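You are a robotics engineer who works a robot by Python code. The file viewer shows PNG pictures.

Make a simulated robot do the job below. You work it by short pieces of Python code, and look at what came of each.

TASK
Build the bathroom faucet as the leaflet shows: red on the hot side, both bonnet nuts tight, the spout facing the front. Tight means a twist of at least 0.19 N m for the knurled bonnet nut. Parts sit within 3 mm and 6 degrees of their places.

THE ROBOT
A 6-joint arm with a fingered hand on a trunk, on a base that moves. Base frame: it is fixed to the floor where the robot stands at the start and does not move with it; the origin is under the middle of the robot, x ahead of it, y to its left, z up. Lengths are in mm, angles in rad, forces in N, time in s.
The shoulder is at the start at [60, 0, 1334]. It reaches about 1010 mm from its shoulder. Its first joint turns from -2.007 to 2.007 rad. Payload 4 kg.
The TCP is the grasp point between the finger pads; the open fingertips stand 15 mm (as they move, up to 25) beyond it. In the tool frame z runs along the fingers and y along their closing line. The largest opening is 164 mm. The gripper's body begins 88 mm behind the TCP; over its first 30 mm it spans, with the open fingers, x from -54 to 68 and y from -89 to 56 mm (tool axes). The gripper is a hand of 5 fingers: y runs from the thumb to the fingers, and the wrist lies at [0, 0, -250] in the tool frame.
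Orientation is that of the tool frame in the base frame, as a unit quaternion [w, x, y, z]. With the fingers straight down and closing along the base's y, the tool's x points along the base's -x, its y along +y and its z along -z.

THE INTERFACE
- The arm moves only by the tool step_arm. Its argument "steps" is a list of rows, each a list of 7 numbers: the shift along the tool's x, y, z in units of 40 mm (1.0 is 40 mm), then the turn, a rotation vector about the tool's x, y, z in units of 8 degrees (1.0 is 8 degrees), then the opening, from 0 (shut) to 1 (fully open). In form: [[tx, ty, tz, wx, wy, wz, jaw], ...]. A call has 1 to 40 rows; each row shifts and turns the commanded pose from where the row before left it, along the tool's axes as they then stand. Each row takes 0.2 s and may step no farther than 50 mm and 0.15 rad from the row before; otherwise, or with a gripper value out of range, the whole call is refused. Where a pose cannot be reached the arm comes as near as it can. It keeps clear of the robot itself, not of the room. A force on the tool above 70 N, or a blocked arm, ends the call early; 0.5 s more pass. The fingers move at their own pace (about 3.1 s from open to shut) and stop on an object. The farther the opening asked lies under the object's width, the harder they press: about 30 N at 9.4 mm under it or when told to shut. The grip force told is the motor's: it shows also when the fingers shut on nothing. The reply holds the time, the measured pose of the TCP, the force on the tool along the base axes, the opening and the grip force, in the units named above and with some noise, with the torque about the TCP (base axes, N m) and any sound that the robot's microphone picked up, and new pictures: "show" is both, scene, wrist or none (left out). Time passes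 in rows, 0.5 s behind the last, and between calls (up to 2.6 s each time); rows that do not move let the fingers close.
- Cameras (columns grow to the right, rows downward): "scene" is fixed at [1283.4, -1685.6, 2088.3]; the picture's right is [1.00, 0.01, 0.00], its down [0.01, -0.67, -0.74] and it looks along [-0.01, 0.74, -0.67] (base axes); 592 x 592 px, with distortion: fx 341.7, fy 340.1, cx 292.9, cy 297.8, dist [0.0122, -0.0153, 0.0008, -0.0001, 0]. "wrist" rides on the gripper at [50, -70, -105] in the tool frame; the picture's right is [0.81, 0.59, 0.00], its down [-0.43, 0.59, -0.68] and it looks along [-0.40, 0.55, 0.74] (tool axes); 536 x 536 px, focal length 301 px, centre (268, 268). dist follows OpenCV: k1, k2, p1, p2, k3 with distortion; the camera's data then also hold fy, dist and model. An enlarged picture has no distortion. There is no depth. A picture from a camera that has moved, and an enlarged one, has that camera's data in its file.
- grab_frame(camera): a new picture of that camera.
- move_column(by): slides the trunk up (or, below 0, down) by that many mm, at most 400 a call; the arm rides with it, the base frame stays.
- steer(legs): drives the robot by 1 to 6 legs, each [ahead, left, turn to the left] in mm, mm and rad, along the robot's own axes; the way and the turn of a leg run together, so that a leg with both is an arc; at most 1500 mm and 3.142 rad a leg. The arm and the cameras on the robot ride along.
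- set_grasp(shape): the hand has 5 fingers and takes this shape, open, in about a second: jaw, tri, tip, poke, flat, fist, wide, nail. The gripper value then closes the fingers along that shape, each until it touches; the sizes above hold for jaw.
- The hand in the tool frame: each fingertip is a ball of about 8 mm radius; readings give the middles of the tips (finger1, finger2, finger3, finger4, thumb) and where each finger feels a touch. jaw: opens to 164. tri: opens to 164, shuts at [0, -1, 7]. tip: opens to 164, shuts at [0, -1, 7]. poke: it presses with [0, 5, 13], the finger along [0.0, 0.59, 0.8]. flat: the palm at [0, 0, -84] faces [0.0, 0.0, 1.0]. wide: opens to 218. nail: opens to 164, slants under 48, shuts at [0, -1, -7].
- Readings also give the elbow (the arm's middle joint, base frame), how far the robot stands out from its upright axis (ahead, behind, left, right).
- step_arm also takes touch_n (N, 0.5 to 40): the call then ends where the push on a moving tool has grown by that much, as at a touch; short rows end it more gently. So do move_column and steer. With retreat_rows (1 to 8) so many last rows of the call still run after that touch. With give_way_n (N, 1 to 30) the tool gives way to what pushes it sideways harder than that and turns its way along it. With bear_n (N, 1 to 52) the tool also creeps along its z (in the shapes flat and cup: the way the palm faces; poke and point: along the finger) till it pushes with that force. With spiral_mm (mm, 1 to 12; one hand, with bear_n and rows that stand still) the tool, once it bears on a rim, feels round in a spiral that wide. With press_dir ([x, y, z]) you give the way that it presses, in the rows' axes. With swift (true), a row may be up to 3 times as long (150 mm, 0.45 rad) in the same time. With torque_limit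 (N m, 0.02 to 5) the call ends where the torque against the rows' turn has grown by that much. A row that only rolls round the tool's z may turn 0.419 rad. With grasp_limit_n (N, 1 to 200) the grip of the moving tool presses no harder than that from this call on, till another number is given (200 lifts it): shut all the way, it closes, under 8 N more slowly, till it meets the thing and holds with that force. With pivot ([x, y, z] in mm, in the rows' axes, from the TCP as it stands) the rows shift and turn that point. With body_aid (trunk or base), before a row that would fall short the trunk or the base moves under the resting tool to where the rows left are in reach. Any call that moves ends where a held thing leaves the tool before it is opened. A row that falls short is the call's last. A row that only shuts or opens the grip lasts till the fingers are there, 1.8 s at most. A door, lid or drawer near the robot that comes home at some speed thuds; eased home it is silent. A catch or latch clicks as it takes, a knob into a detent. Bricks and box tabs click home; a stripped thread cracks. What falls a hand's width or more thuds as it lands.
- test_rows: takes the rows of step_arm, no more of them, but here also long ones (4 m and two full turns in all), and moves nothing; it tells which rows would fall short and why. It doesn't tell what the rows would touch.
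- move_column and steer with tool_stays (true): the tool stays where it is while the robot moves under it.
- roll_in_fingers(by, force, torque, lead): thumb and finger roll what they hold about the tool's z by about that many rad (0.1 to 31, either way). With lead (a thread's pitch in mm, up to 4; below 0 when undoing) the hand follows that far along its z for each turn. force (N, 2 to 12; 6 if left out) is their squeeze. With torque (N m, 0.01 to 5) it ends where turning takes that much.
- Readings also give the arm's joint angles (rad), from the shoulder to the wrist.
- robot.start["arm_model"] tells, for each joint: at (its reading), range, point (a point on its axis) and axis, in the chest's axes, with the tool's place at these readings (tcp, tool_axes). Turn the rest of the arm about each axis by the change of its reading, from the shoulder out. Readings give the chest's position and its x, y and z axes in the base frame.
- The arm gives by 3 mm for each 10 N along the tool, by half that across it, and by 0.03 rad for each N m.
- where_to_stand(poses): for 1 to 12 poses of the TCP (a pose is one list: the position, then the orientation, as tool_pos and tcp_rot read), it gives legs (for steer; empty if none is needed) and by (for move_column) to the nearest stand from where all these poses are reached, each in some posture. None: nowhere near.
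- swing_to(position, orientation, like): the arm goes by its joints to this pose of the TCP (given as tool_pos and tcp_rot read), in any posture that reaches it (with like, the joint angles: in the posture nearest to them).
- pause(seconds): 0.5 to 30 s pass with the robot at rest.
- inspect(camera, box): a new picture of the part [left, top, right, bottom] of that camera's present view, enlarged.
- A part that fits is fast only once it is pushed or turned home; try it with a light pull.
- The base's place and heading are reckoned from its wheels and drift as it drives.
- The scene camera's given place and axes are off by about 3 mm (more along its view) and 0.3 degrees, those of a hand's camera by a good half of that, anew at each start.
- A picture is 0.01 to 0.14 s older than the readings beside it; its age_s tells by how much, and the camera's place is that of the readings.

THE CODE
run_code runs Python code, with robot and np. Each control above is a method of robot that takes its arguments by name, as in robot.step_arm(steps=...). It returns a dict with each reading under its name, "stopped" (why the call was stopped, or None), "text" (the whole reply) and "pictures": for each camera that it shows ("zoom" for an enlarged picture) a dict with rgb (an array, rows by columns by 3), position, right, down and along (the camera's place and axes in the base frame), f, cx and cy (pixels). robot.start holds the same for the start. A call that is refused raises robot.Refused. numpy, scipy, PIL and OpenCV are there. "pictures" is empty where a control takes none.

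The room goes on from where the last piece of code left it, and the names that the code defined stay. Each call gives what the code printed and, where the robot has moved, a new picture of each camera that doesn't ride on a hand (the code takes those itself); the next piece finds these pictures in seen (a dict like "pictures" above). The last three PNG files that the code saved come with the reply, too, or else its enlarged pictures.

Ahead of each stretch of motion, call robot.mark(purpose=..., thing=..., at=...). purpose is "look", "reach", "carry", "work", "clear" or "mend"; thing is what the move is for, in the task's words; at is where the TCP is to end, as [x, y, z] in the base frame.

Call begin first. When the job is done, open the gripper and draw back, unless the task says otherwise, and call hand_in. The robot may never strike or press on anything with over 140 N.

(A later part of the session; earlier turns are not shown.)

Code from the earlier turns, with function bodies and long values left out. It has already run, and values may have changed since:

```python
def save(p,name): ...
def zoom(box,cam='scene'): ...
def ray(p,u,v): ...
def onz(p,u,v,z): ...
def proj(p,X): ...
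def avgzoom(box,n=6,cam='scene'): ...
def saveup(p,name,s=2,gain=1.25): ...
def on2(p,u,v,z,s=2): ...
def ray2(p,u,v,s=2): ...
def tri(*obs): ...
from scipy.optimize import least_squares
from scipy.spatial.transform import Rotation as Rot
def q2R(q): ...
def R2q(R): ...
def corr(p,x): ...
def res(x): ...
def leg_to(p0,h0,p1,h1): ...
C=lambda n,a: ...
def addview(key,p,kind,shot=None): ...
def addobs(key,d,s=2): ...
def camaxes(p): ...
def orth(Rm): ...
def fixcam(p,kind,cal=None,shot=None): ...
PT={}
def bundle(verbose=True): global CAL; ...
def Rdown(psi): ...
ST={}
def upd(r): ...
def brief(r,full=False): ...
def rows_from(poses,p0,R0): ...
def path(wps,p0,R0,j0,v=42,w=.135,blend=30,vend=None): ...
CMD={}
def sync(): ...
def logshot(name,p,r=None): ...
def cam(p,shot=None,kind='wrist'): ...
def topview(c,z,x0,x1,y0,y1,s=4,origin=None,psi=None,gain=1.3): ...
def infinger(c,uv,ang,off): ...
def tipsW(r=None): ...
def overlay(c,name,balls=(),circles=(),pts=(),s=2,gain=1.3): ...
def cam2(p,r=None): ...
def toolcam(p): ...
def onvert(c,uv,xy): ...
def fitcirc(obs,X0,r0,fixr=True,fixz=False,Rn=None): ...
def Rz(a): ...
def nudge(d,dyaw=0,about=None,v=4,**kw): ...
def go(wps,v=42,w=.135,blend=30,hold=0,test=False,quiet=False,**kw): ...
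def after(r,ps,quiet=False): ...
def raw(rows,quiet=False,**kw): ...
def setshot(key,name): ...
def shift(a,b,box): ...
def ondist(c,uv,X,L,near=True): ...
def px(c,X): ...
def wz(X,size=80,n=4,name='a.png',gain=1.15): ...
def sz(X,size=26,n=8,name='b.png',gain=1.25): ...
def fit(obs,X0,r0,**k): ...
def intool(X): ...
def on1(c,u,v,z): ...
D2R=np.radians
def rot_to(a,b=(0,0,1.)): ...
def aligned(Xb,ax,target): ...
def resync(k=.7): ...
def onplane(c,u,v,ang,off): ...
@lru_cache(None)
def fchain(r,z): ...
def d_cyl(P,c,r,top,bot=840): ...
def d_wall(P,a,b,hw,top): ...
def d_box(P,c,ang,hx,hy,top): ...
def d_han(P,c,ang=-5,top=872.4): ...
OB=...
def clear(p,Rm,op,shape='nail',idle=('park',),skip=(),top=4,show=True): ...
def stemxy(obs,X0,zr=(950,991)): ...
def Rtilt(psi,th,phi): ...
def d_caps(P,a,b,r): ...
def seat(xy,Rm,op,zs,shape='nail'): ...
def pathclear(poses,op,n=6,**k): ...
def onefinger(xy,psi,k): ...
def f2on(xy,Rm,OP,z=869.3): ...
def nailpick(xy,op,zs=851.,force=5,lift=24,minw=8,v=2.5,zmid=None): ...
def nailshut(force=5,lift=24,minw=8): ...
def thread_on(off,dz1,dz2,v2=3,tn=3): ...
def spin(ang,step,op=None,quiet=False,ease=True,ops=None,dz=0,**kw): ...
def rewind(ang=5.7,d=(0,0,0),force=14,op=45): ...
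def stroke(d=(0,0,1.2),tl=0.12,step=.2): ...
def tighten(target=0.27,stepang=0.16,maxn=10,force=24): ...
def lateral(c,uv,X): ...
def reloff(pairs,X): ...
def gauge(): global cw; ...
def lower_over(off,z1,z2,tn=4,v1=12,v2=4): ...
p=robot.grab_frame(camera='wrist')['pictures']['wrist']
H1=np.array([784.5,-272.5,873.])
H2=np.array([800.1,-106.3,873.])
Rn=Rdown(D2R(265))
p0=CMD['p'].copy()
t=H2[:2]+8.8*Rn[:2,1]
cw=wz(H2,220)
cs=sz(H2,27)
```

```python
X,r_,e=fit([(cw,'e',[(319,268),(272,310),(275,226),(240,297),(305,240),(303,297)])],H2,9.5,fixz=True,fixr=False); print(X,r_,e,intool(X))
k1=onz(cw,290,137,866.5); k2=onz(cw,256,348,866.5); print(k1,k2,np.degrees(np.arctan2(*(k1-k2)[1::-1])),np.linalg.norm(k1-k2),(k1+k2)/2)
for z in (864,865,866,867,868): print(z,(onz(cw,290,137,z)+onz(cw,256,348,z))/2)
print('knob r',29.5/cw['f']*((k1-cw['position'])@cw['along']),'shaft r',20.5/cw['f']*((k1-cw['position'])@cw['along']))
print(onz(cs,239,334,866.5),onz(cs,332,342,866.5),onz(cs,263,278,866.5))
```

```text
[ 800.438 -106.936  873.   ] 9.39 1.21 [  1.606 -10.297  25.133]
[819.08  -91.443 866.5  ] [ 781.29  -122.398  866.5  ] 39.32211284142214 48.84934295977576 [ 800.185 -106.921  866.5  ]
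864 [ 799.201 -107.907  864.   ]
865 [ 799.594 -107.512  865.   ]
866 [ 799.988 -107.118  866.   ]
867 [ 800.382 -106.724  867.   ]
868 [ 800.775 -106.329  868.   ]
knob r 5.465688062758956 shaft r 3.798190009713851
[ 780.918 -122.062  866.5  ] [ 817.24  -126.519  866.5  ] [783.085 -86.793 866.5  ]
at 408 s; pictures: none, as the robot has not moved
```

```python
H2=np.array([800.4,-106.9,873.]); Rn=Rdown(D2R(264.3)); t=H2[:2]+8.6*Rn[:2,1]
e=ST['p']-CMD['p']; t=t-.8*e[:2]
r=go([(np.r_[t,890],Rn,43),(np.r_[t,872.8],None,43)],v=5,blend=3,touch_n=3)
if not r['stopped']:
    r=raw([(None,None,0)]*5,grasp_limit_n=10)
cw=wz(H2,240)
```

```text
t 409.3 pos [798.8, -115.4, 874.8] psi 4.6184 z [ 0.006  0.004 -1.   ] F [0.4, -1.8, 0.6] T [0.01, -0.04, 0.0] w 42.8 gf 0.1 stopped None
    fingertips: [[27.8, -9.2, 6.7], [17.5, 23.5, 6.8], [-17.8, 24.6, 6.8], [-27.8, -9.1, 6.1], [0.6, -29.5, 7.1]]
    err [-2.  -1.6  2. ] rot deg [ 0.21 -0.35  0.31]
t 411.2 pos [798.9, -115.6, 875.1] psi 4.6184 z [ 0.006  0.004 -1.   ] F [0.1, 0.6, 1.5] T [-0.02, 0.0, 0.0] w 28.1 gf 6.9 stopped None
    mean force: [-0.02, 0.01, 0.55]
    fingertips: [[15.0, -2.6, 6.3], [7.4, 12.4, 3.2], [-6.8, 12.4, 3.0], [-15.9, -2.9, 6.3], [-0.2, -21.0, 5.0]]
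    touch: [[9.8, -1.6, 7.1], [9.4, 9.9, 11.0], [-10.1, 11.3, 8.8], [-10.4, -2.9, 6.7], [0.0, -14.2, 5.7]]
    err [-1.9 -1.8  2.3] rot deg [ 0.21 -0.35  0.31]
at 411 s; pictures: scene, a.png
```

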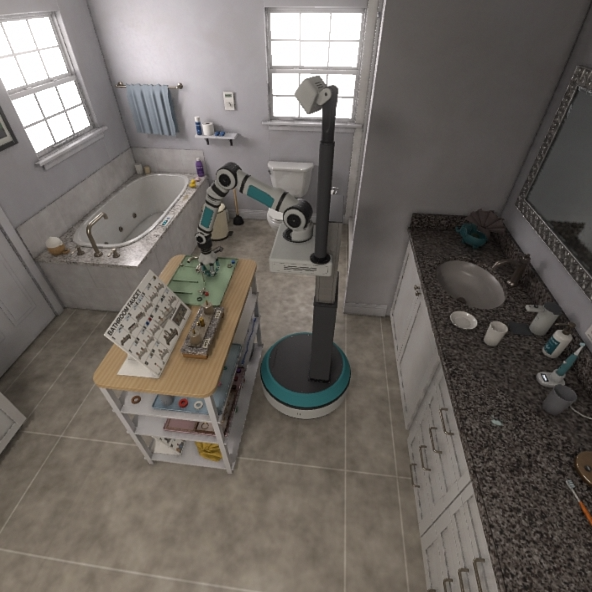

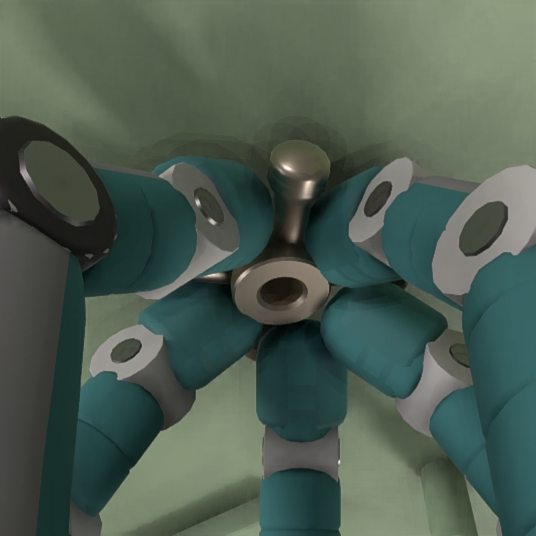

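```python
robot.mark(purpose='carry',thing='handle',at=[849,-675,984])
r=raw([((0,0,4),None,0),((0,0,8),None,0),((0,0,12),None,0),((0,0,8),None,0)])
cw=wz(ST['p'],170)
cs=sz(ST['p'],27)
```

```text
t 412.5 pos [800.5, -115.1, 907.1] psi 4.6184 z [ 0.006  0.004 -1.   ] F [-0.1, -0.4, -0.3] T [-0.01, 0.04, 0.0] w 28.0 gf 10.2 stopped None
    fingertips: [[15.0, -2.6, 6.3], [7.8, 13.2, 3.4], [-7.7, 14.2, 3.7], [-15.3, -3.8, 6.5], [-0.1, -20.8, 4.5]]
    touch: [[9.3, -3.4, 5.5], [8.9, 10.3, 11.6], [-11.7, 9.3, 11.5], [-9.5, -4.4, 5.9], [0.1, -14.6, 5.4]]
    err [-0.3 -1.3  2.3] rot deg [ 0.21 -0.35  0.31]
at 413 s; pictures: scene, a.png, b.png
```

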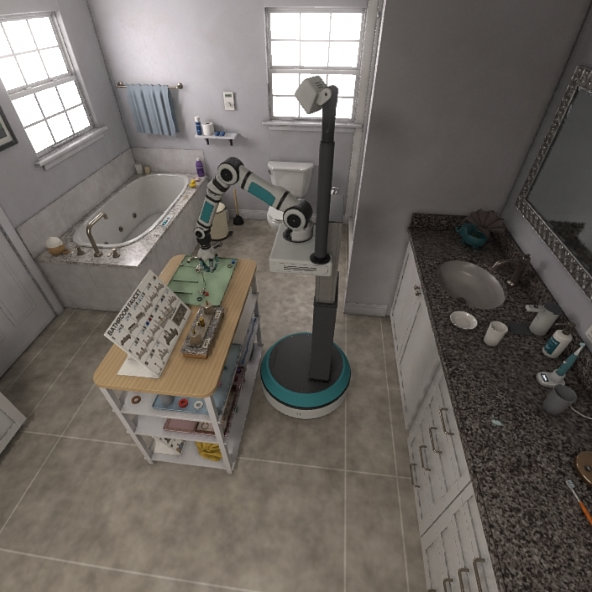

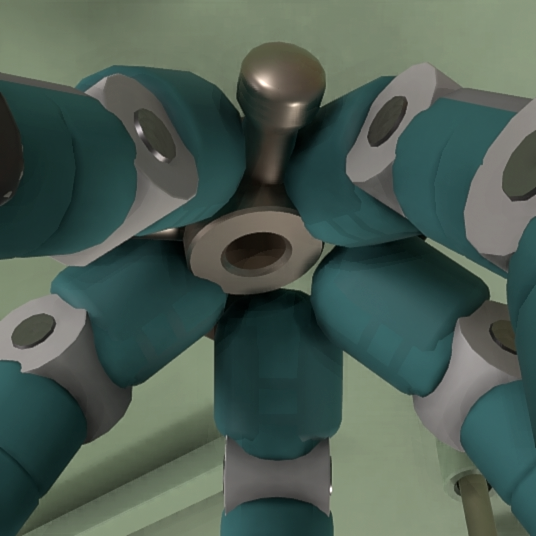

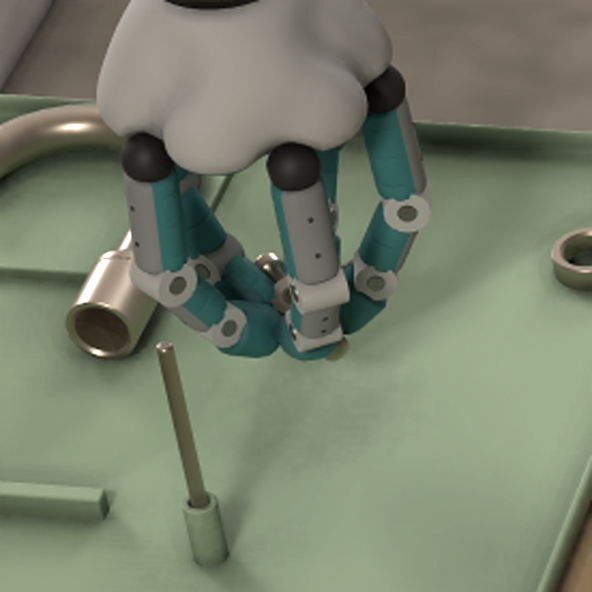

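```python
cw=wz(ST['p']+ST['R']@np.array([3,-6,3]),96,gain=1.5)
cs=sz(ST['p']+[0,0,-8],27,gain=1.4)
im=cs['rgb'][220:400,200:400]; import cv2; from PIL import Image; Image.fromarray(cv2.resize(im,None,fx=4,fy=4,interpolation=cv2.INTER_CUBIC)).save('b.png')
```

```text
at 413 s; pictures: a.png, b.png
```

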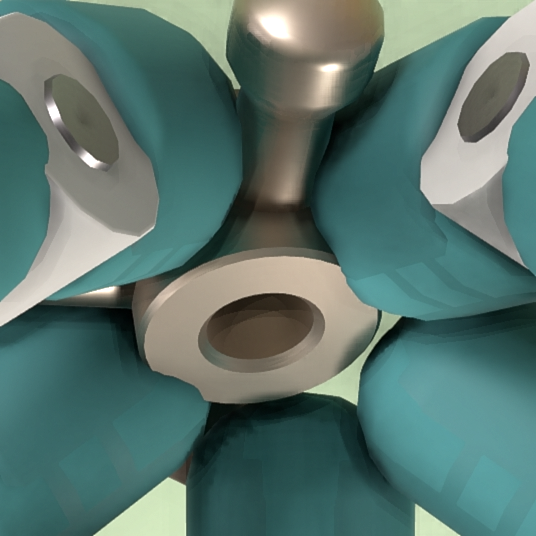

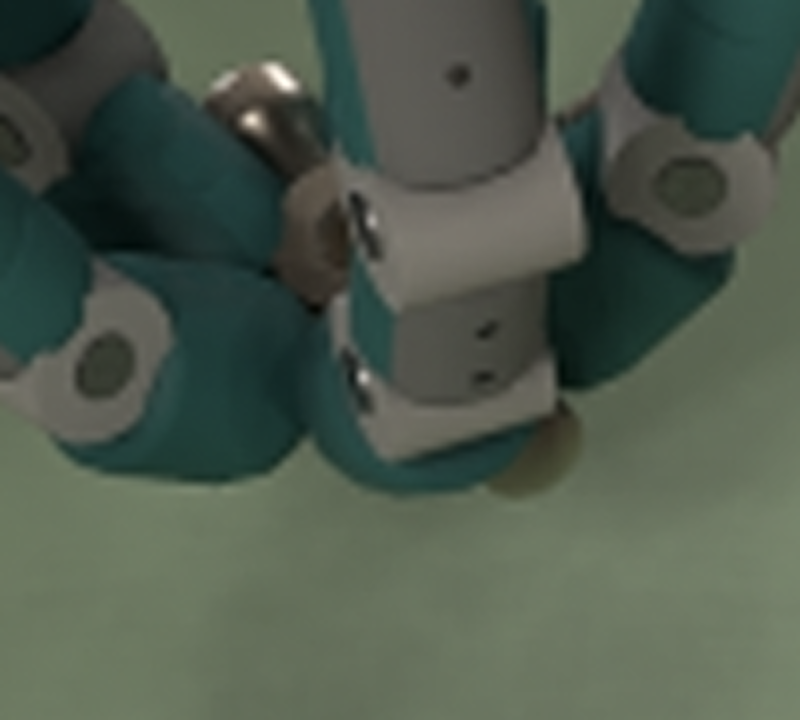

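```python
def fitdisc(c,rings,X0,n0=(0,0,1),fixr=(True,),extra=None):
    th=np.linspace(0,2*np.pi,720,endpoint=False)
    def f_(x):
        Rm=Rot.from_rotvec([x[3],x[4],0]).as_matrix(); out=[]
        for i,(r0,pts) in enumerate(rings):
            rad=r0 if (i<len(fixr) and fixr[i]) else x[5+i]
            P=proj(c,x[:3]+rad*np.stack([np.cos(th),np.sin(th),0*th],-1)@Rm.T)
            for q in pts:
                d=np.linalg.norm(P-q,axis=1); j=d.argmin(); t=P[(j+1)%720]-P[j-1]; n=np.array([t[1],-t[0]])/np.linalg.norm(t); out.append((P[j]-q)@n)
            out.append((x[5+i]-r0)*.01)
        if extra: out+=list(extra(x[:3],Rm))
        return np.array(out)
    n0=np.array(n0,float); rv=np.cross([0,0,1],n0)
    s=least_squares(f_,np.r_[X0,rv[:2],[r for r,_ in rings]],x_scale=np.r_[1,1,1,.05,.05,[1]*len(rings)]); x=s.x
    n=Rot.from_rotvec([x[3],x[4],0]).as_matrix()[:,2]; return x[:3],n,x[5:].round(2),round(float(np.sqrt(np.mean(s.fun**2))),2)
rings=[(8.8,[(146,345),(163,302),(215,268),(280,256),(335,266),(378,318),(357,363),(300,395),(240,404)]),(4.9,[(198,342),(215,308),(270,292),(310,301),(324,325),(305,355),(255,372),(215,366)])]
X,n,rr,e=fitdisc(cw,rings,ST['p']+ST['R']@[0,-3,2],n0=ST['R']@[0,.25,-1]); print(X,n,rr,e,'tool',intool(X),ST['R'].T@n,np.degrees(np.arccos(n[2])))
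```

```text
[ 803.721 -109.195  912.445] [-0.049 -0.265  0.963] [8.8  4.83] 0.91 tool [ 2.683 -6.205 -5.303] [-0.018  0.265 -0.964] 15.653234591148333
at 413 s; pictures: none, as the robot has not moved
```

```python
def handle_pose(c,rings,knobuv,X0t=(0,-2,1.4),n0t=(0,.26,-.96)):
    X,n,rr,e=fitdisc(c,rings,ST['p']+ST['R']@np.array(X0t),n0=ST['R']@np.array(n0t))
    Cc=X-6.2*n; o,d=ray(c,*knobuv); K=o+d*((Cc-o)@n)/(d@n); arm=(K-Cc); L=np.linalg.norm(arm)
    print('top',X.round(2),'tool',intool(X).round(2),'n',n.round(3),'nt',(ST['R'].T@n).round(3),rr,e,'arm len',L.round(1),'arm ang',np.degrees(np.arctan2(arm[1],arm[0])).round(1))
    return intool(X),ST['R'].T@n,ST['R'].T@arm/L
rings[0]=(9.39,rings[0][1]); rings[1]=(5.15,rings[1][1])
Tt,nt,at=handle_pose(cw,rings,(304,38))
def Rfor(nt,at,ang):
    at=at-(at@nt)*nt; at/=np.linalg.norm(at); A=np.c_[at,np.cross(nt,at),nt]
    a=np.array([np.cos(D2R(ang)),np.sin(D2R(ang)),0]); B=np.c_[a,np.cross([0,0,1.],a),[0,0,1.]]; return B@A.T
Rh=Rfor(nt,at,-5.85); print(Rh.round(3))
Bt=Tt-18.7*nt; ph=np.r_[849.2,-675.3,1000]-Rh@Bt; print(ph)
del OB['han2']
wps=[(CMD['p']+[4,0,75],None,None),(np.array([850,-420,1040.]),Rtilt(235,10,45),None),(ph+[0,10,16],Rh,None),(ph,Rh,None)]
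go(wps,test=True)
```

```text
top [ 800.14 -113.05  905.75] tool [-0.56 -2.    1.35] n [-0.049 -0.265  0.963] nt [-0.018  0.265 -0.964] [9.39 5.15] 0.91 arm len 25.3 arm ang 38.9
[[ 0.625 -0.75  -0.218]
 [-0.781 -0.606 -0.152]
 [-0.018  0.265 -0.964]]
[ 848.345 -676.748 1020.524]
18 rows every row is in reach
fingertips at the last pose, as now bent (base frame): [[857.0, -689.0, 1014.0], [841.0, -693.0, 1021.0], [830.0, -681.0, 1021.0], [839.0, -665.0, 1015.0], [861.0, -667.0, 1012.0]]
at 413 s; pictures: scene
```

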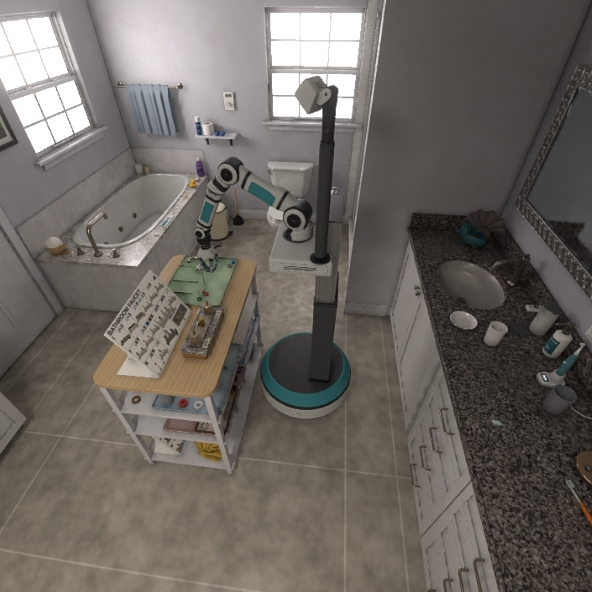

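```python
resync(.6)
r=go(wps,v=42,blend=25)
cw=wz(ST['p']+ST['R']@np.array([3,-6,3]),110,gain=1.5)
cw2=wz(ST['p']+np.array([0,0,-40]),200,gain=1.3,name='c.png')
cs=sz(ST['p']+[0,0,-25],27,gain=1.4)
```

```text
t 417.1 pos [843.8, -677.4, 1020.0] psi 3.8167 z [-0.22  -0.151 -0.964] F [-0.4, 0.6, -0.4] T [0.02, -0.02, -0.02] w 28.7 gf 9.7 stopped None
    fingertips: [[14.8, -4.3, 6.8], [7.8, 13.2, 3.4], [-8.8, 12.9, 4.1], [-15.3, -3.8, 6.5], [-0.1, -20.9, 4.4]]
    touch: [[10.3, -4.3, 5.9], [9.6, 8.9, 12.1], [-11.2, 9.1, 11.7], [-10.3, -4.2, 6.3], [0.0, -14.7, 5.5]]
    err [-4.5 -0.7 -0.5] rot deg [-0.05  0.12 -0.3 ]
at 417 s; pictures: scene, a.png, c.png, b.png
```

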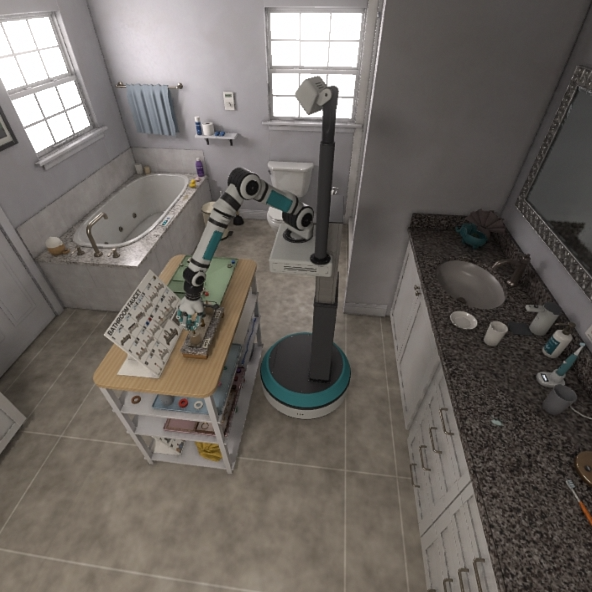

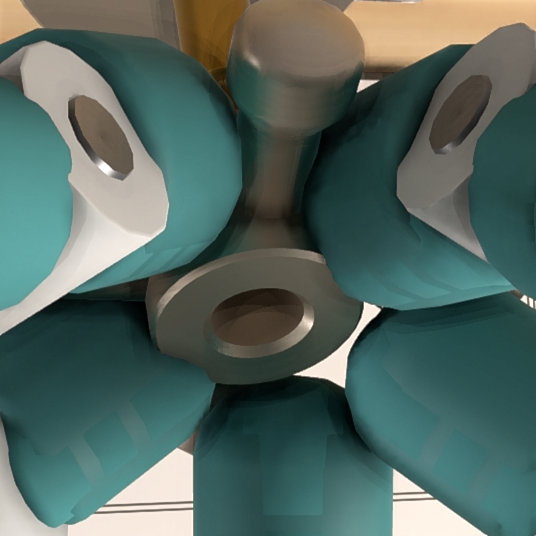

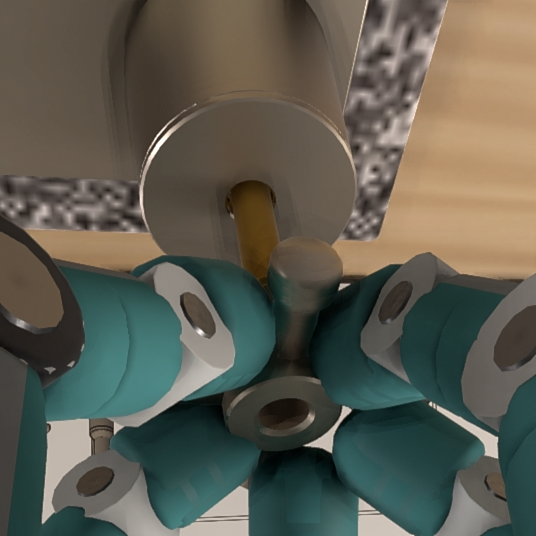

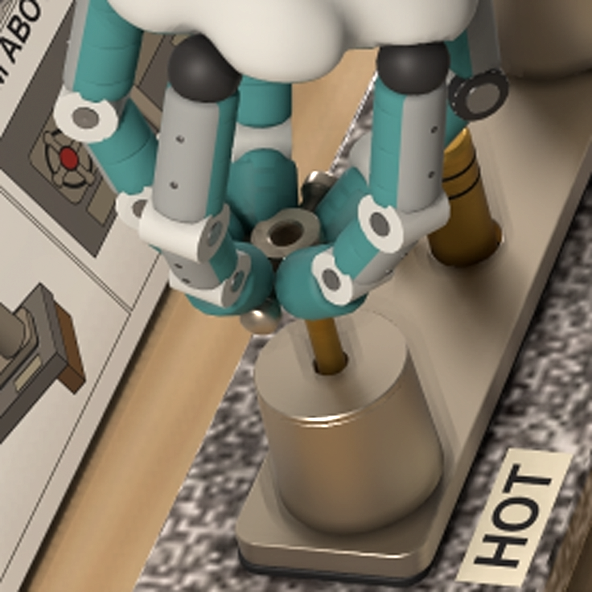

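```python
rings=[(9.39,[(157,335),(172,296),(220,264),(275,253),(320,262),(362,310),(340,348),(290,376),(235,384)]),(5.15,[(205,332),(220,300),(268,287),(302,294),(314,316),(296,344),(255,358),(218,352)])]
Tt,nt,at=handle_pose(cw,rings,(295,65))
Xt=ST['p']+ST['R']@Tt; n=ST['R']@nt
print('scene hub',onz(cs,284,233,Xt[2]),'knobs',onz(cs,259,320,Xt[2]-6.2),onz(cs,316,185,Xt[2]-6.2))
print(reloff([(cw2,(283,413),(251,200)),(cs,(284,233),(330,362))],ST['p']))
print('stem',stemxy([(cw2,(251,200)),(cw2,(259,265)),(cs,(330,362)),(cs,(321,325))],[849,-675]))
print('sleeve',fit([(cw2,'e',[(143,195),(355,190),(250,98),(172,128),(325,125),(165,250)])],[849,-675,963.5],21.3,fixz=True))
print('bottom',Xt-18.7*n)
```

```text
top [ 845.77 -675.54 1018.73] tool [-0.21 -2.95  0.51] n [-0.001 -0.017  1.   ] nt [-0.007  0.278 -0.961] [9.39 5.14] 0.82 arm len 25.0 arm ang -6.3
scene hub [ 845.068 -674.964 1018.727] knobs [ 843.424 -702.606 1012.527] [ 847.068 -649.945 1012.527]
(array([ 2.826, -0.35 ]), array([[-0.14,  0.99],
       [ 0.91,  0.41]]), array([-0.75,  2.44]))
stem (array([ 848.16 , -675.424]), array([ 0.29, -0.29,  0.2 , -0.2 ]))
sleeve (array([ 847.588, -675.581,  963.5  ]), 21.3, 1.57)
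bottom [ 845.797 -675.231 1000.03 ]
at 417 s; pictures: none, as the robot has not moved
```

```python
r=thread_on([2.9,-0.2],5.0,36,v2=3,tn=4)
cw=wz(ST['p']+ST['R']@np.array([3,-6,3]),150,gain=1.4)
cs=sz(ST['p']+[0,0,-10],27,gain=1.4)
```

```text
want [ 846.7 -677.6]
t 418.1 pos [846.6, -678.7, 1015.2] psi 3.8167 z [-0.22  -0.151 -0.964] F [-0.5, 0.6, -0.7] T [-0.04, 0.02, -0.06] w 28.7 gf 10.2 stopped None
    fingertips: [[14.8, -4.3, 6.8], [7.8, 13.2, 3.4], [-8.8, 12.9, 4.1], [-15.3, -3.8, 6.5], [-0.1, -20.9, 4.4]]
    touch: [[9.8, -3.7, 5.5], [10.1, 9.3, 12.4], [-10.6, 9.5, 12.2], [-10.4, -3.3, 5.2], [-0.2, -14.8, 6.5]]
    err [-4.6 -1.8 -0.3] rot deg [-0.05  0.12 -0.3 ]
rest [0.1 1.1]
t 421.3 pos [847.5, -676.7, 984.4] psi 3.8166 z [-0.221 -0.153 -0.963] F [-0.8, -0.1, -0.6] T [0.02, 0.02, -0.01] w 28.4 gf 9.2 stopped stopped in row 14: the force on the tool changed by as much as was asked; the commanded pose now lies on the row's line, as far along as the tool got
    fingertips: [[14.8, -4.3, 6.8], [7.5, 13.1, 3.5], [-8.8, 12.9, 4.1], [-15.3, -3.8, 6.5], [-0.1, -20.9, 4.4]]
    touch: [[9.3, -4.3, 5.8], [10.5, 8.9, 12.1], [-11.1, 8.4, 11.5], [-9.8, -4.2, 5.6], [0.0, -15.5, 6.2]]
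    stopped in row 14: the force on the tool changed by as much as was asked; the commanded pose now lies on the row's line, as far along as the tool got
    err [-3.8 -0.6  0. ] rot deg [-0.15  0.17 -0.29]
at 421 s; pictures: scene, a.png, b.png
```

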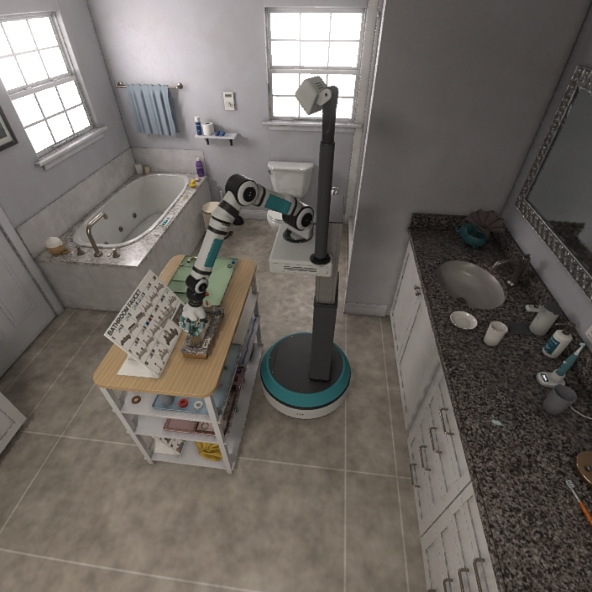

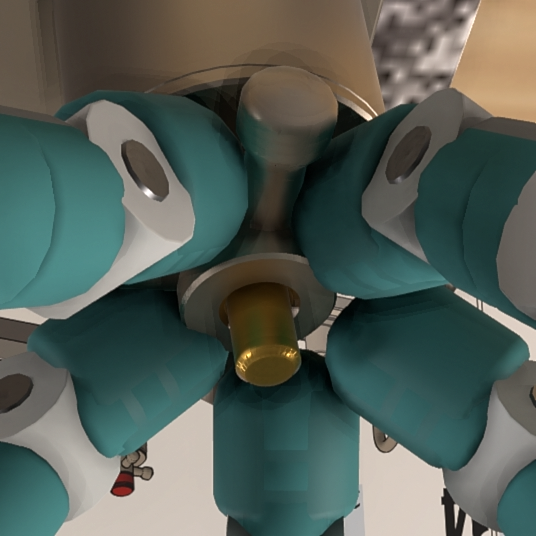

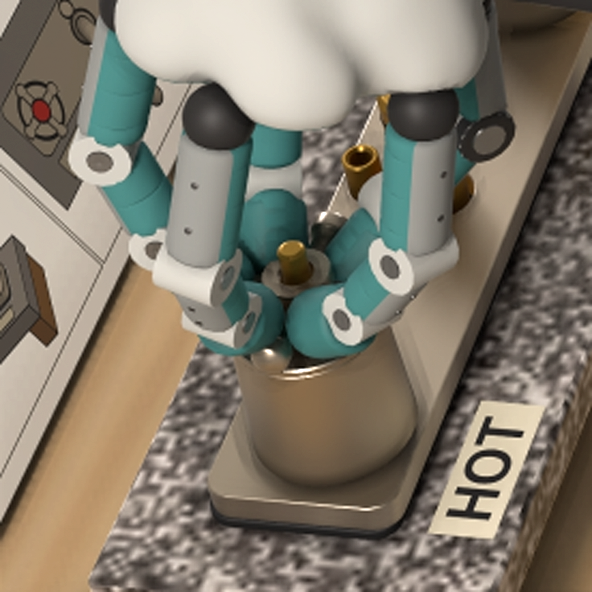

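```python
robot.mark(purpose='clear',thing='handle',at=[850,-675,1025])
r=raw([((0,0,1.2),None,34),((0,0,3),None,34),((0,0,6),None,36),((0,0,12),None,38),((0,0,12),None,40),((0,0,8),None,42)])
cw=wz(np.array([848.5,-675.4,980]),200,gain=1.3)
cs=sz(np.array([848.5,-675.4,980]),27,gain=1.4)
```

```text
t 423.0 pos [848.2, -676.2, 1027.7] psi 3.8176 z [-0.22  -0.151 -0.964] F [0.5, -0.2, 0.9] T [-0.04, 0.02, 0.02] w 42.4 gf 0.0 stopped None
    fingertips: [[26.9, -7.9, 5.9], [15.4, 23.3, 6.8], [-15.7, 22.3, 6.0], [-26.8, -8.1, 6.0], [0.1, -29.6, 5.6]]
    err [-3.1 -0.1  1.1] rot deg [-0.04  0.11 -0.25]
at 423 s; pictures: scene, a.png, b.png
```

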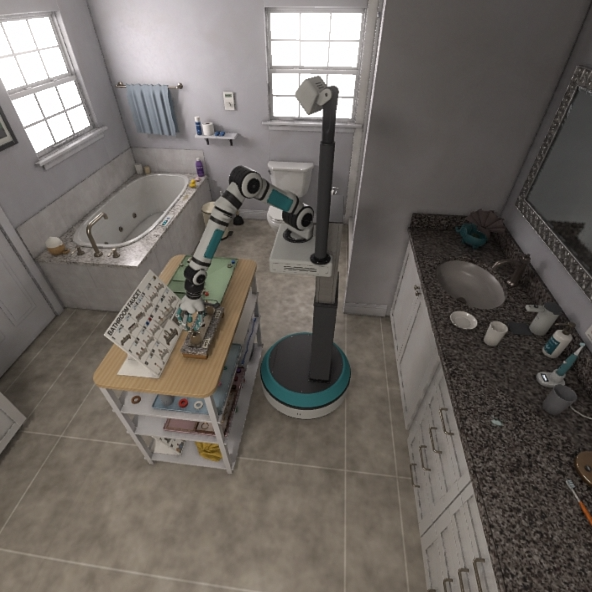

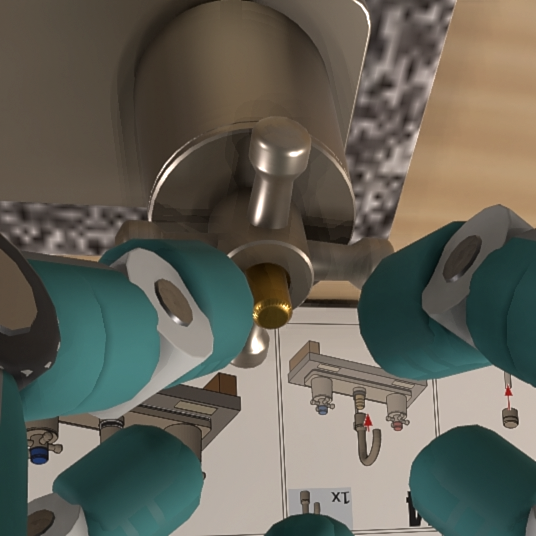

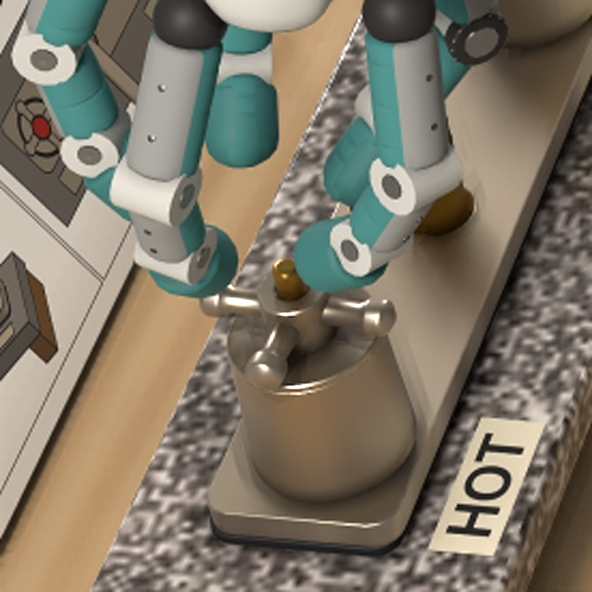

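```python
def ang(a,b): return round(float(np.degrees(np.arctan2(*(a-b)[1::-1]))),1)
z=976.8
print(ang(onz(cs,377,317,z),onz(cs,216,301,z)), onz(cs,377,317,z),onz(cs,216,301,z),onz(cs,266,369,z))
print(ang(onz(cw,280,146,z),onz(cw,248,345,z)),onz(cw,280,146,z),onz(cw,248,345,z))
print('plate end',ang(onz(cs,385,531,915.5),onz(cs,228,518,915.5)))
```

```text
-6.6 [ 872.611 -679.818  976.8  ] [ 824.915 -674.269  976.8  ] [ 845.492 -700.172  976.8  ]
-6.9 [ 872.665 -677.494  976.8  ] [ 824.576 -671.64   976.8  ]
plate end -5.2
at 423 s; pictures: none, as the robot has not moved
```

```python
resync(.9)
Rn=Rdown(D2R(222)); CR=PT['capR']
f3t=np.array([-29.5*np.sin(D2R(36)),29.5*np.cos(D2R(36)),6.5]); a=np.r_[CR[:2],875.]-Rn@f3t; print(a)
print(clear(a,Rn,43,'jaw',skip=('capR',)))
robot.mark(purpose='mend',thing='red cap',at=[float(v) for v in a])
r=go([(np.array([852,-440,1032.]),Rtilt(221,6,40),43),(a+[0,-8,110],Rn,43),(a+[0,0,14],Rn,43)],v=42,blend=25)
print(tipsW().round(1))
cw=wz(np.array([800,-285,868]),220)
cs=sz(np.array([800,-285,868]),27)
```

```text
[ 838.538 -288.116  881.5  ]
[(5.6, 'han1', 'f3-d'), (13.0, 'floor', 'th-d'), (23.4, 'rim+x', 'f1-d'), (29.0, 'oring', 'f3-d')]
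t 426.2 pos [840.9, -288.3, 895.9] psi 3.8763 z [ 0. -0. -1.] F [-0.6, 0.4, -0.3] T [0.01, 0.0, 0.01] w 43.9 gf 0.0 stopped None
    fingertips: [[27.5, -8.8, 5.6], [18.1, 24.0, 7.3], [-16.7, 23.2, 5.8], [-26.8, -8.1, 6.0], [-0.3, -30.4, 6.5]]
    err [ 2.4 -0.2  0.4] rot deg [0.  0.  0.1]
[[ 865.9 -302.8  890.3]
 [ 835.2 -317.8  888.6]
 [ 812.5 -291.5  890.1]
 [ 828.9 -263.   889.9]
 [ 863.3 -267.7  889.4]]
at 426 s; pictures: scene, a.png, b.png
```

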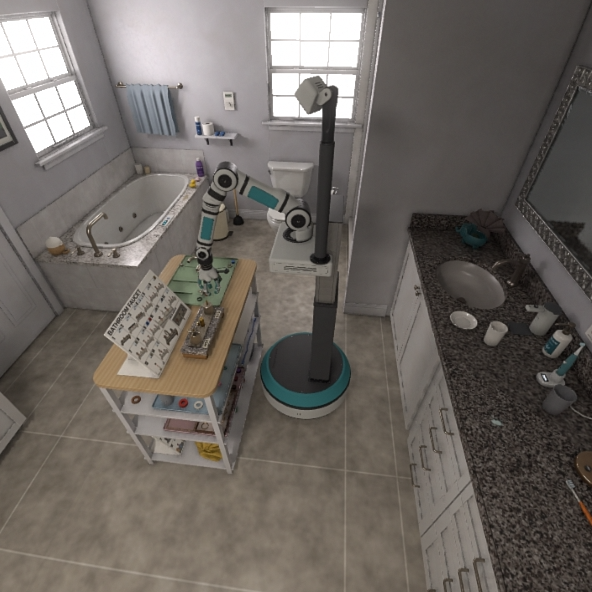

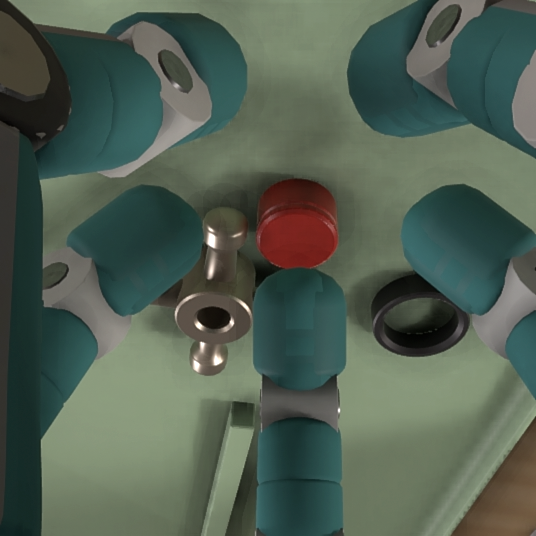

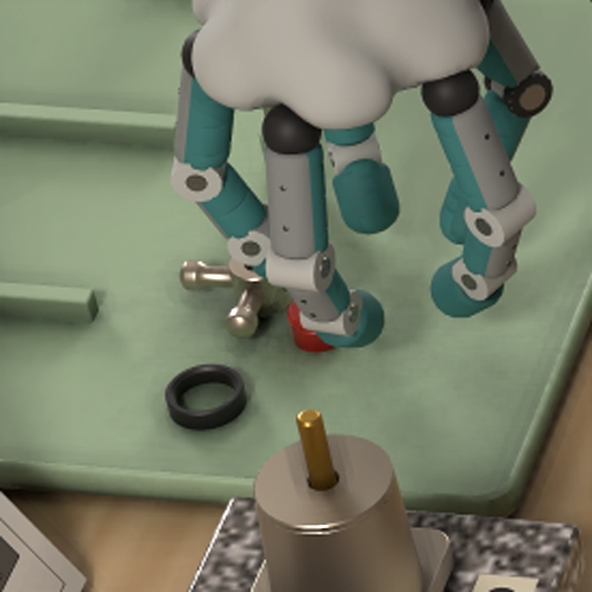

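```python
CR,r_,e=fit([(cw,'e',[(258,240),(338,240),(298,211),(298,268),(270,219),(326,219)])],CR,9.,fixz=True,fixr=False); print(CR,r_,e)
H1,r_,e=fit([(cw,'e',[(178,317),(250,317),(213,292),(213,344)])],H1,9.4,fixz=True); print(H1,e)
print(ang(onz(cw,225,228,867),onz(cw,208,358,867)))
d=CR[:2]+[-3.5,0]-tipsW()[2][:2]; print(d)
p0=CMD['p'].copy()
r=go([(p0+np.r_[d,-7],None,None),(p0+np.r_[d,-20],None,None)],v=3,blend=2,touch_n=3)
if r['stopped'] and 872<tipsW()[2][2]<877:
    r=go([(CMD['p']+[24,-9,0],None,None)],v=5,bear_n=2)
    PT['capR']=CR+[24,-9,0]
    Rn=Rdown(D2R(222)); t=H1[:2]+8.6*Rn[:2,1]
    robot.mark(purpose='reach',thing='handle',at=[float(t[0]),float(t[1]),873])
    e=ST['p']-CMD['p']
    r=go([(CMD['p']+[-2,0,16],None,None),(np.r_[t-.5*e[:2],897],None,43)],v=20,blend=7)
cw=wz(H1,240)
cs=sz(H1,27)
```

```text
[ 807.445 -291.768  865.3  ] 9.64 1.24
[ 785.352 -272.443  873.   ] 1.72
-3.6
[-8.545 -0.306]
t 428.5 pos [829.2, -288.4, 881.7] psi 3.8763 z [-0.004  0.002 -1.   ] F [-0.3, 0.1, 2.3] T [-0.02, 0.05, -0.01] w 43.1 gf 0.0 stopped stopped in row 9: the force on the tool changed by as much as was asked; the commanded pose now lies on the row's line, as far along as the tool got
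    fingertips: [[27.5, -8.8, 5.6], [18.1, 24.0, 7.3], [-16.7, 23.2, 5.8], [-26.8, -8.1, 6.0], [-0.3, -30.4, 6.5]]
    touch: [-, -, [-15.6, 22.3, 15.5], -, -]
    stopped in row 9: the force on the tool changed by as much as was asked; the commanded pose now lies on the row's line, as far along as the tool got
    err [-0.8  0.   0. ] rot deg [0.09 0.21 0.1 ]
t 430.2 pos [853.3, -299.3, 882.5] psi 3.8763 z [-0.004  0.002 -1.   ] F [-0.7, -0.4, 3.1] T [-0.02, 0.1, -0.05] w 43.1 gf 0.1 stopped None
    fingertips: [[27.5, -8.8, 5.6], [18.1, 24.0, 7.3], [-17.1, 23.5, 7.3], [-26.8, -8.1, 6.0], [-0.3, -30.4, 6.5]]
    touch: [-, -, [-16.3, 22.2, 16.5], -, -]
    err [-0.7 -1.9  0.8] rot deg [0.09 0.21 0.1 ]
t 432.1 pos [780.8, -279.2, 897.5] psi 3.8763 z [ 0. -0. -1.] F [-0.2, 0.0, -0.6] T [0.01, -0.05, 0.0] w 43.1 gf 0.1 stopped None
    fingertips: [[27.5, -8.8, 5.6], [18.1, 24.0, 7.3], [-16.5, 24.2, 6.6], [-26.8, -8.1, 6.0], [-0.3, -30.4, 6.5]]
    err [ 1.5 -1.9  0.5] rot deg [0.  0.  0.1]
at 432 s; pictures: scene, a.png, b.png
```

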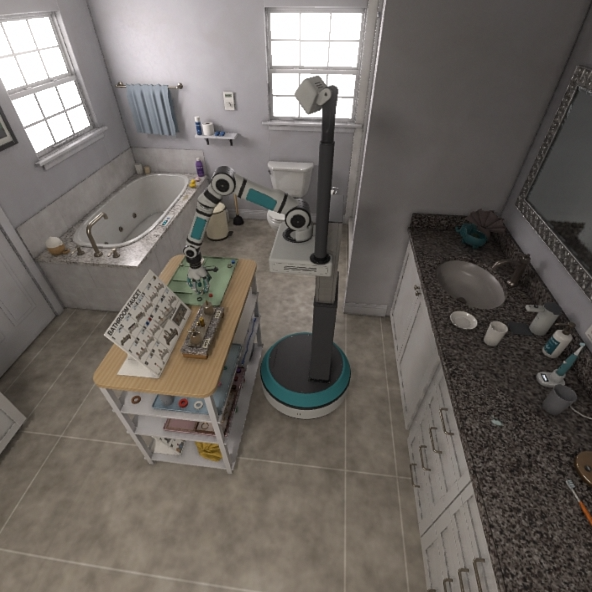

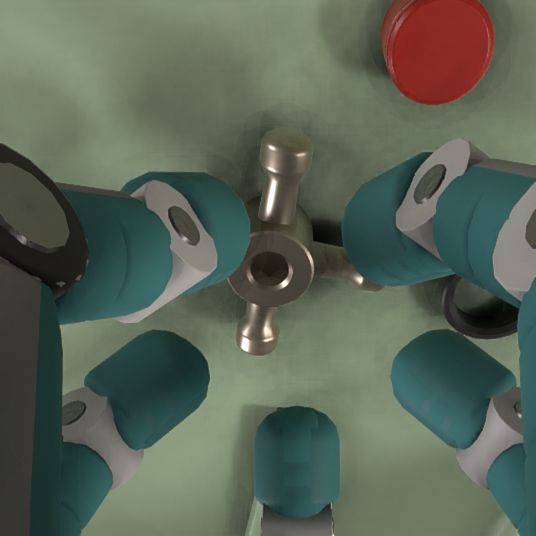

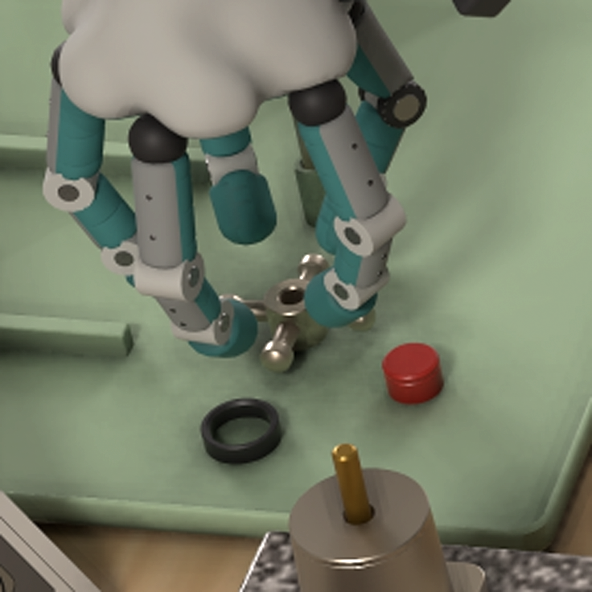

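```python
X,r_,e=fit([(cw,'e',[(312,269),(269,306),(271,231),(238,294),(300,243),(299,296)])],H1,9.4,fixz=True,fixr=True); print(X,r_,e,intool(X))
k1=onz(cw,286,153,867); k2=onz(cw,257,337,867); a_=ang(k1,k2); print(a_,(k1+k2)/2); H1=X
PT['capR'],r_,e=fit([(cw,'e',[(492,45),(432,103),(391,55),(400,88),(470,88),(410,8)])],PT['capR'],9.6,fixz=True); print(PT['capR'],e)
Rn=Rdown(D2R(a_+225)); t=H1[:2]+8.6*Rn[:2,1]
e=ST['p']-CMD['p']; t=t-.8*e[:2]
r=go([(np.r_[t,890],Rn,43),(np.r_[t,874.2],None,43)],v=5,blend=3,touch_n=3)
if not r['stopped']:
    r=raw([(None,None,0)]*5,grasp_limit_n=10)
    if r['grip_width']>15:
        robot.mark(purpose='carry',thing='handle',at=[867.5,-485.7,984])
        r=raw([((0,0,4),None,0),((0,0,8),None,0),((0,0,12),None,0),((0,0,8),None,0)])
cw=wz(ST['p']+ST['R']@np.array([3,-6,3]),110,gain=1.5)
```

```text
[ 784.839 -272.863  873.   ] 9.4 1.6 [-1.994 -7.245 24.5  ]
-3.5 [ 785.203 -272.712  867.   ]
[ 831.168 -301.346  865.3  ] 1.2
t 433.8 pos [777.9, -279.9, 873.5] psi 3.8674 z [ 0.003  0.001 -1.   ] F [-0.1, 0.9, -0.2] T [0.01, -0.02, -0.01] w 43.1 gf 0.0 stopped None
    fingertips: [[27.5, -8.8, 5.6], [18.1, 24.0, 7.3], [-16.5, 24.2, 6.6], [-26.8, -8.1, 6.0], [-0.3, -30.4, 6.5]]
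    err [ 0.7 -2.9 -0.7] rot deg [ 0.06 -0.15  0.09]
t 435.7 pos [778.1, -279.7, 873.8] psi 3.8674 z [ 0.003  0.001 -1.   ] F [-0.2, 0.9, 0.9] T [-0.03, -0.02, 0.0] w 28.9 gf 7.0 stopped None
    mean force: [-0.04, 0.14, 0.75]
    fingertips: [[16.7, -2.8, 4.7], [7.2, 12.9, 3.5], [-7.6, 12.9, 3.1], [-15.4, -2.8, 6.0], [-0.5, -21.3, 5.2]]
    touch: [[10.2, -3.6, 6.3], [11.0, 13.2, 9.1], [-8.5, 11.2, 8.6], [-10.2, -2.7, 6.7], [-0.4, -15.2, 6.2]]
    err [ 0.9 -2.7 -0.4] rot deg [ 0.06 -0.15  0.09]
t 437.0 pos [777.8, -277.7, 906.7] psi 3.8674 z [ 0.003  0.001 -1.   ] F [-1.0, -0.7, -0.1] T [0.02, 0.03, -0.02] w 30.1 gf 9.9 stopped None
    fingertips: [[15.3, -4.2, 4.8], [9.2, 13.0, 2.7], [-7.8, 12.6, 3.1], [-15.5, -3.6, 6.6], [0.8, -20.5, 4.1]]
    touch: [[9.6, -4.0, 5.5], [12.1, 9.2, 12.4], [-11.3, 8.1, 12.2], [-8.8, -4.2, 6.0], [0.3, -16.1, 4.3]]
    err [ 0.6 -0.7  0.5] rot deg [ 0.06 -0.15  0.09]
at 437 s; pictures: scene, a.png
```

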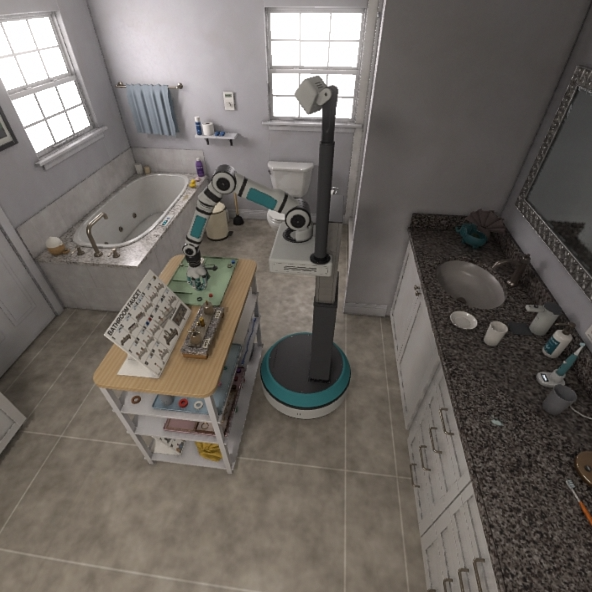

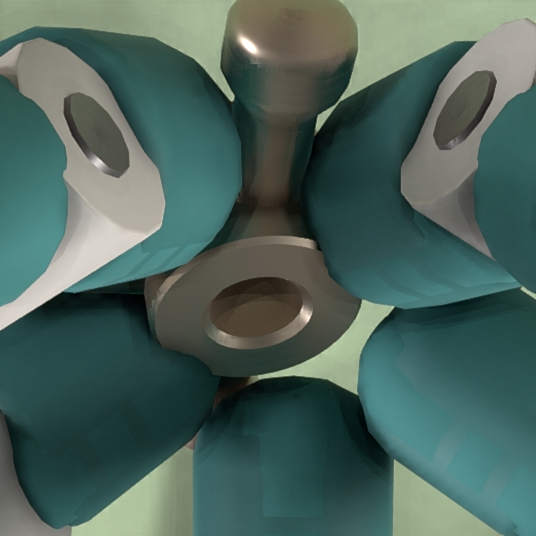

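```python
rings=[(9.39,[(156,328),(170,290),(220,255),(275,243),(315,250),(360,302),(338,340),(288,368),(235,376)]),(5.15,[(204,322),(219,290),(266,276),(300,283),(313,306),(295,334),(254,349),(217,342)])]
Tt,nt,at=handle_pose(cw,rings,(289,52))
Rh=Rfor(nt,at,-5.5); Bt=Tt-18.7*nt; ph=np.r_[867.8,-485.6,1000]-Rh@Bt; print(ph)
del OB['han1']
wps=[(CMD['p']+[4,-4,70],Rtilt(221,4,40),None),(ph+[-6,24,16],Rh,None),(ph,Rh,None)]
r=go(wps,v=36,blend=25)
cw=wz(ST['p']+ST['R']@np.array([3,-6,3]),110,gain=1.5)
cw2=wz(ST['p']+np.array([0,0,-40]),200,gain=1.3,name='c.png')
cs=sz(ST['p']+[0,0,-25],27,gain=1.4)
```

```text
top [ 780.27 -275.47  905.34] tool [-0.03 -3.33  1.37] n [-0.208 -0.195  0.959] nt [ 0.008  0.282 -0.959] [9.39 5.16] 0.75 arm len 25.2 arm ang -3.5
[ 865.609 -487.351 1020.95 ]
t 439.5 pos [866.6, -489.3, 1021.4] psi 3.8128 z [-0.215 -0.182 -0.96 ] F [0.4, -1.0, -1.6] T [0.01, 0.02, -0.06] w 29.8 gf 10.3 stopped None
    fingertips: [[15.3, -4.2, 4.8], [9.1, 13.6, 3.7], [-9.1, 13.6, 3.3], [-15.5, -3.6, 6.6], [0.8, -20.5, 4.1]]
    touch: [[9.7, -3.9, 5.2], [11.8, 9.7, 11.7], [-11.4, 8.9, 12.3], [-9.2, -4.1, 6.4], [0.7, -16.0, 4.6]]
    err [ 1.  -1.9  0.5] rot deg [ 0.03 -0.02  0.15]
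at 439 s; pictures: scene, a.png, c.png, b.png
```

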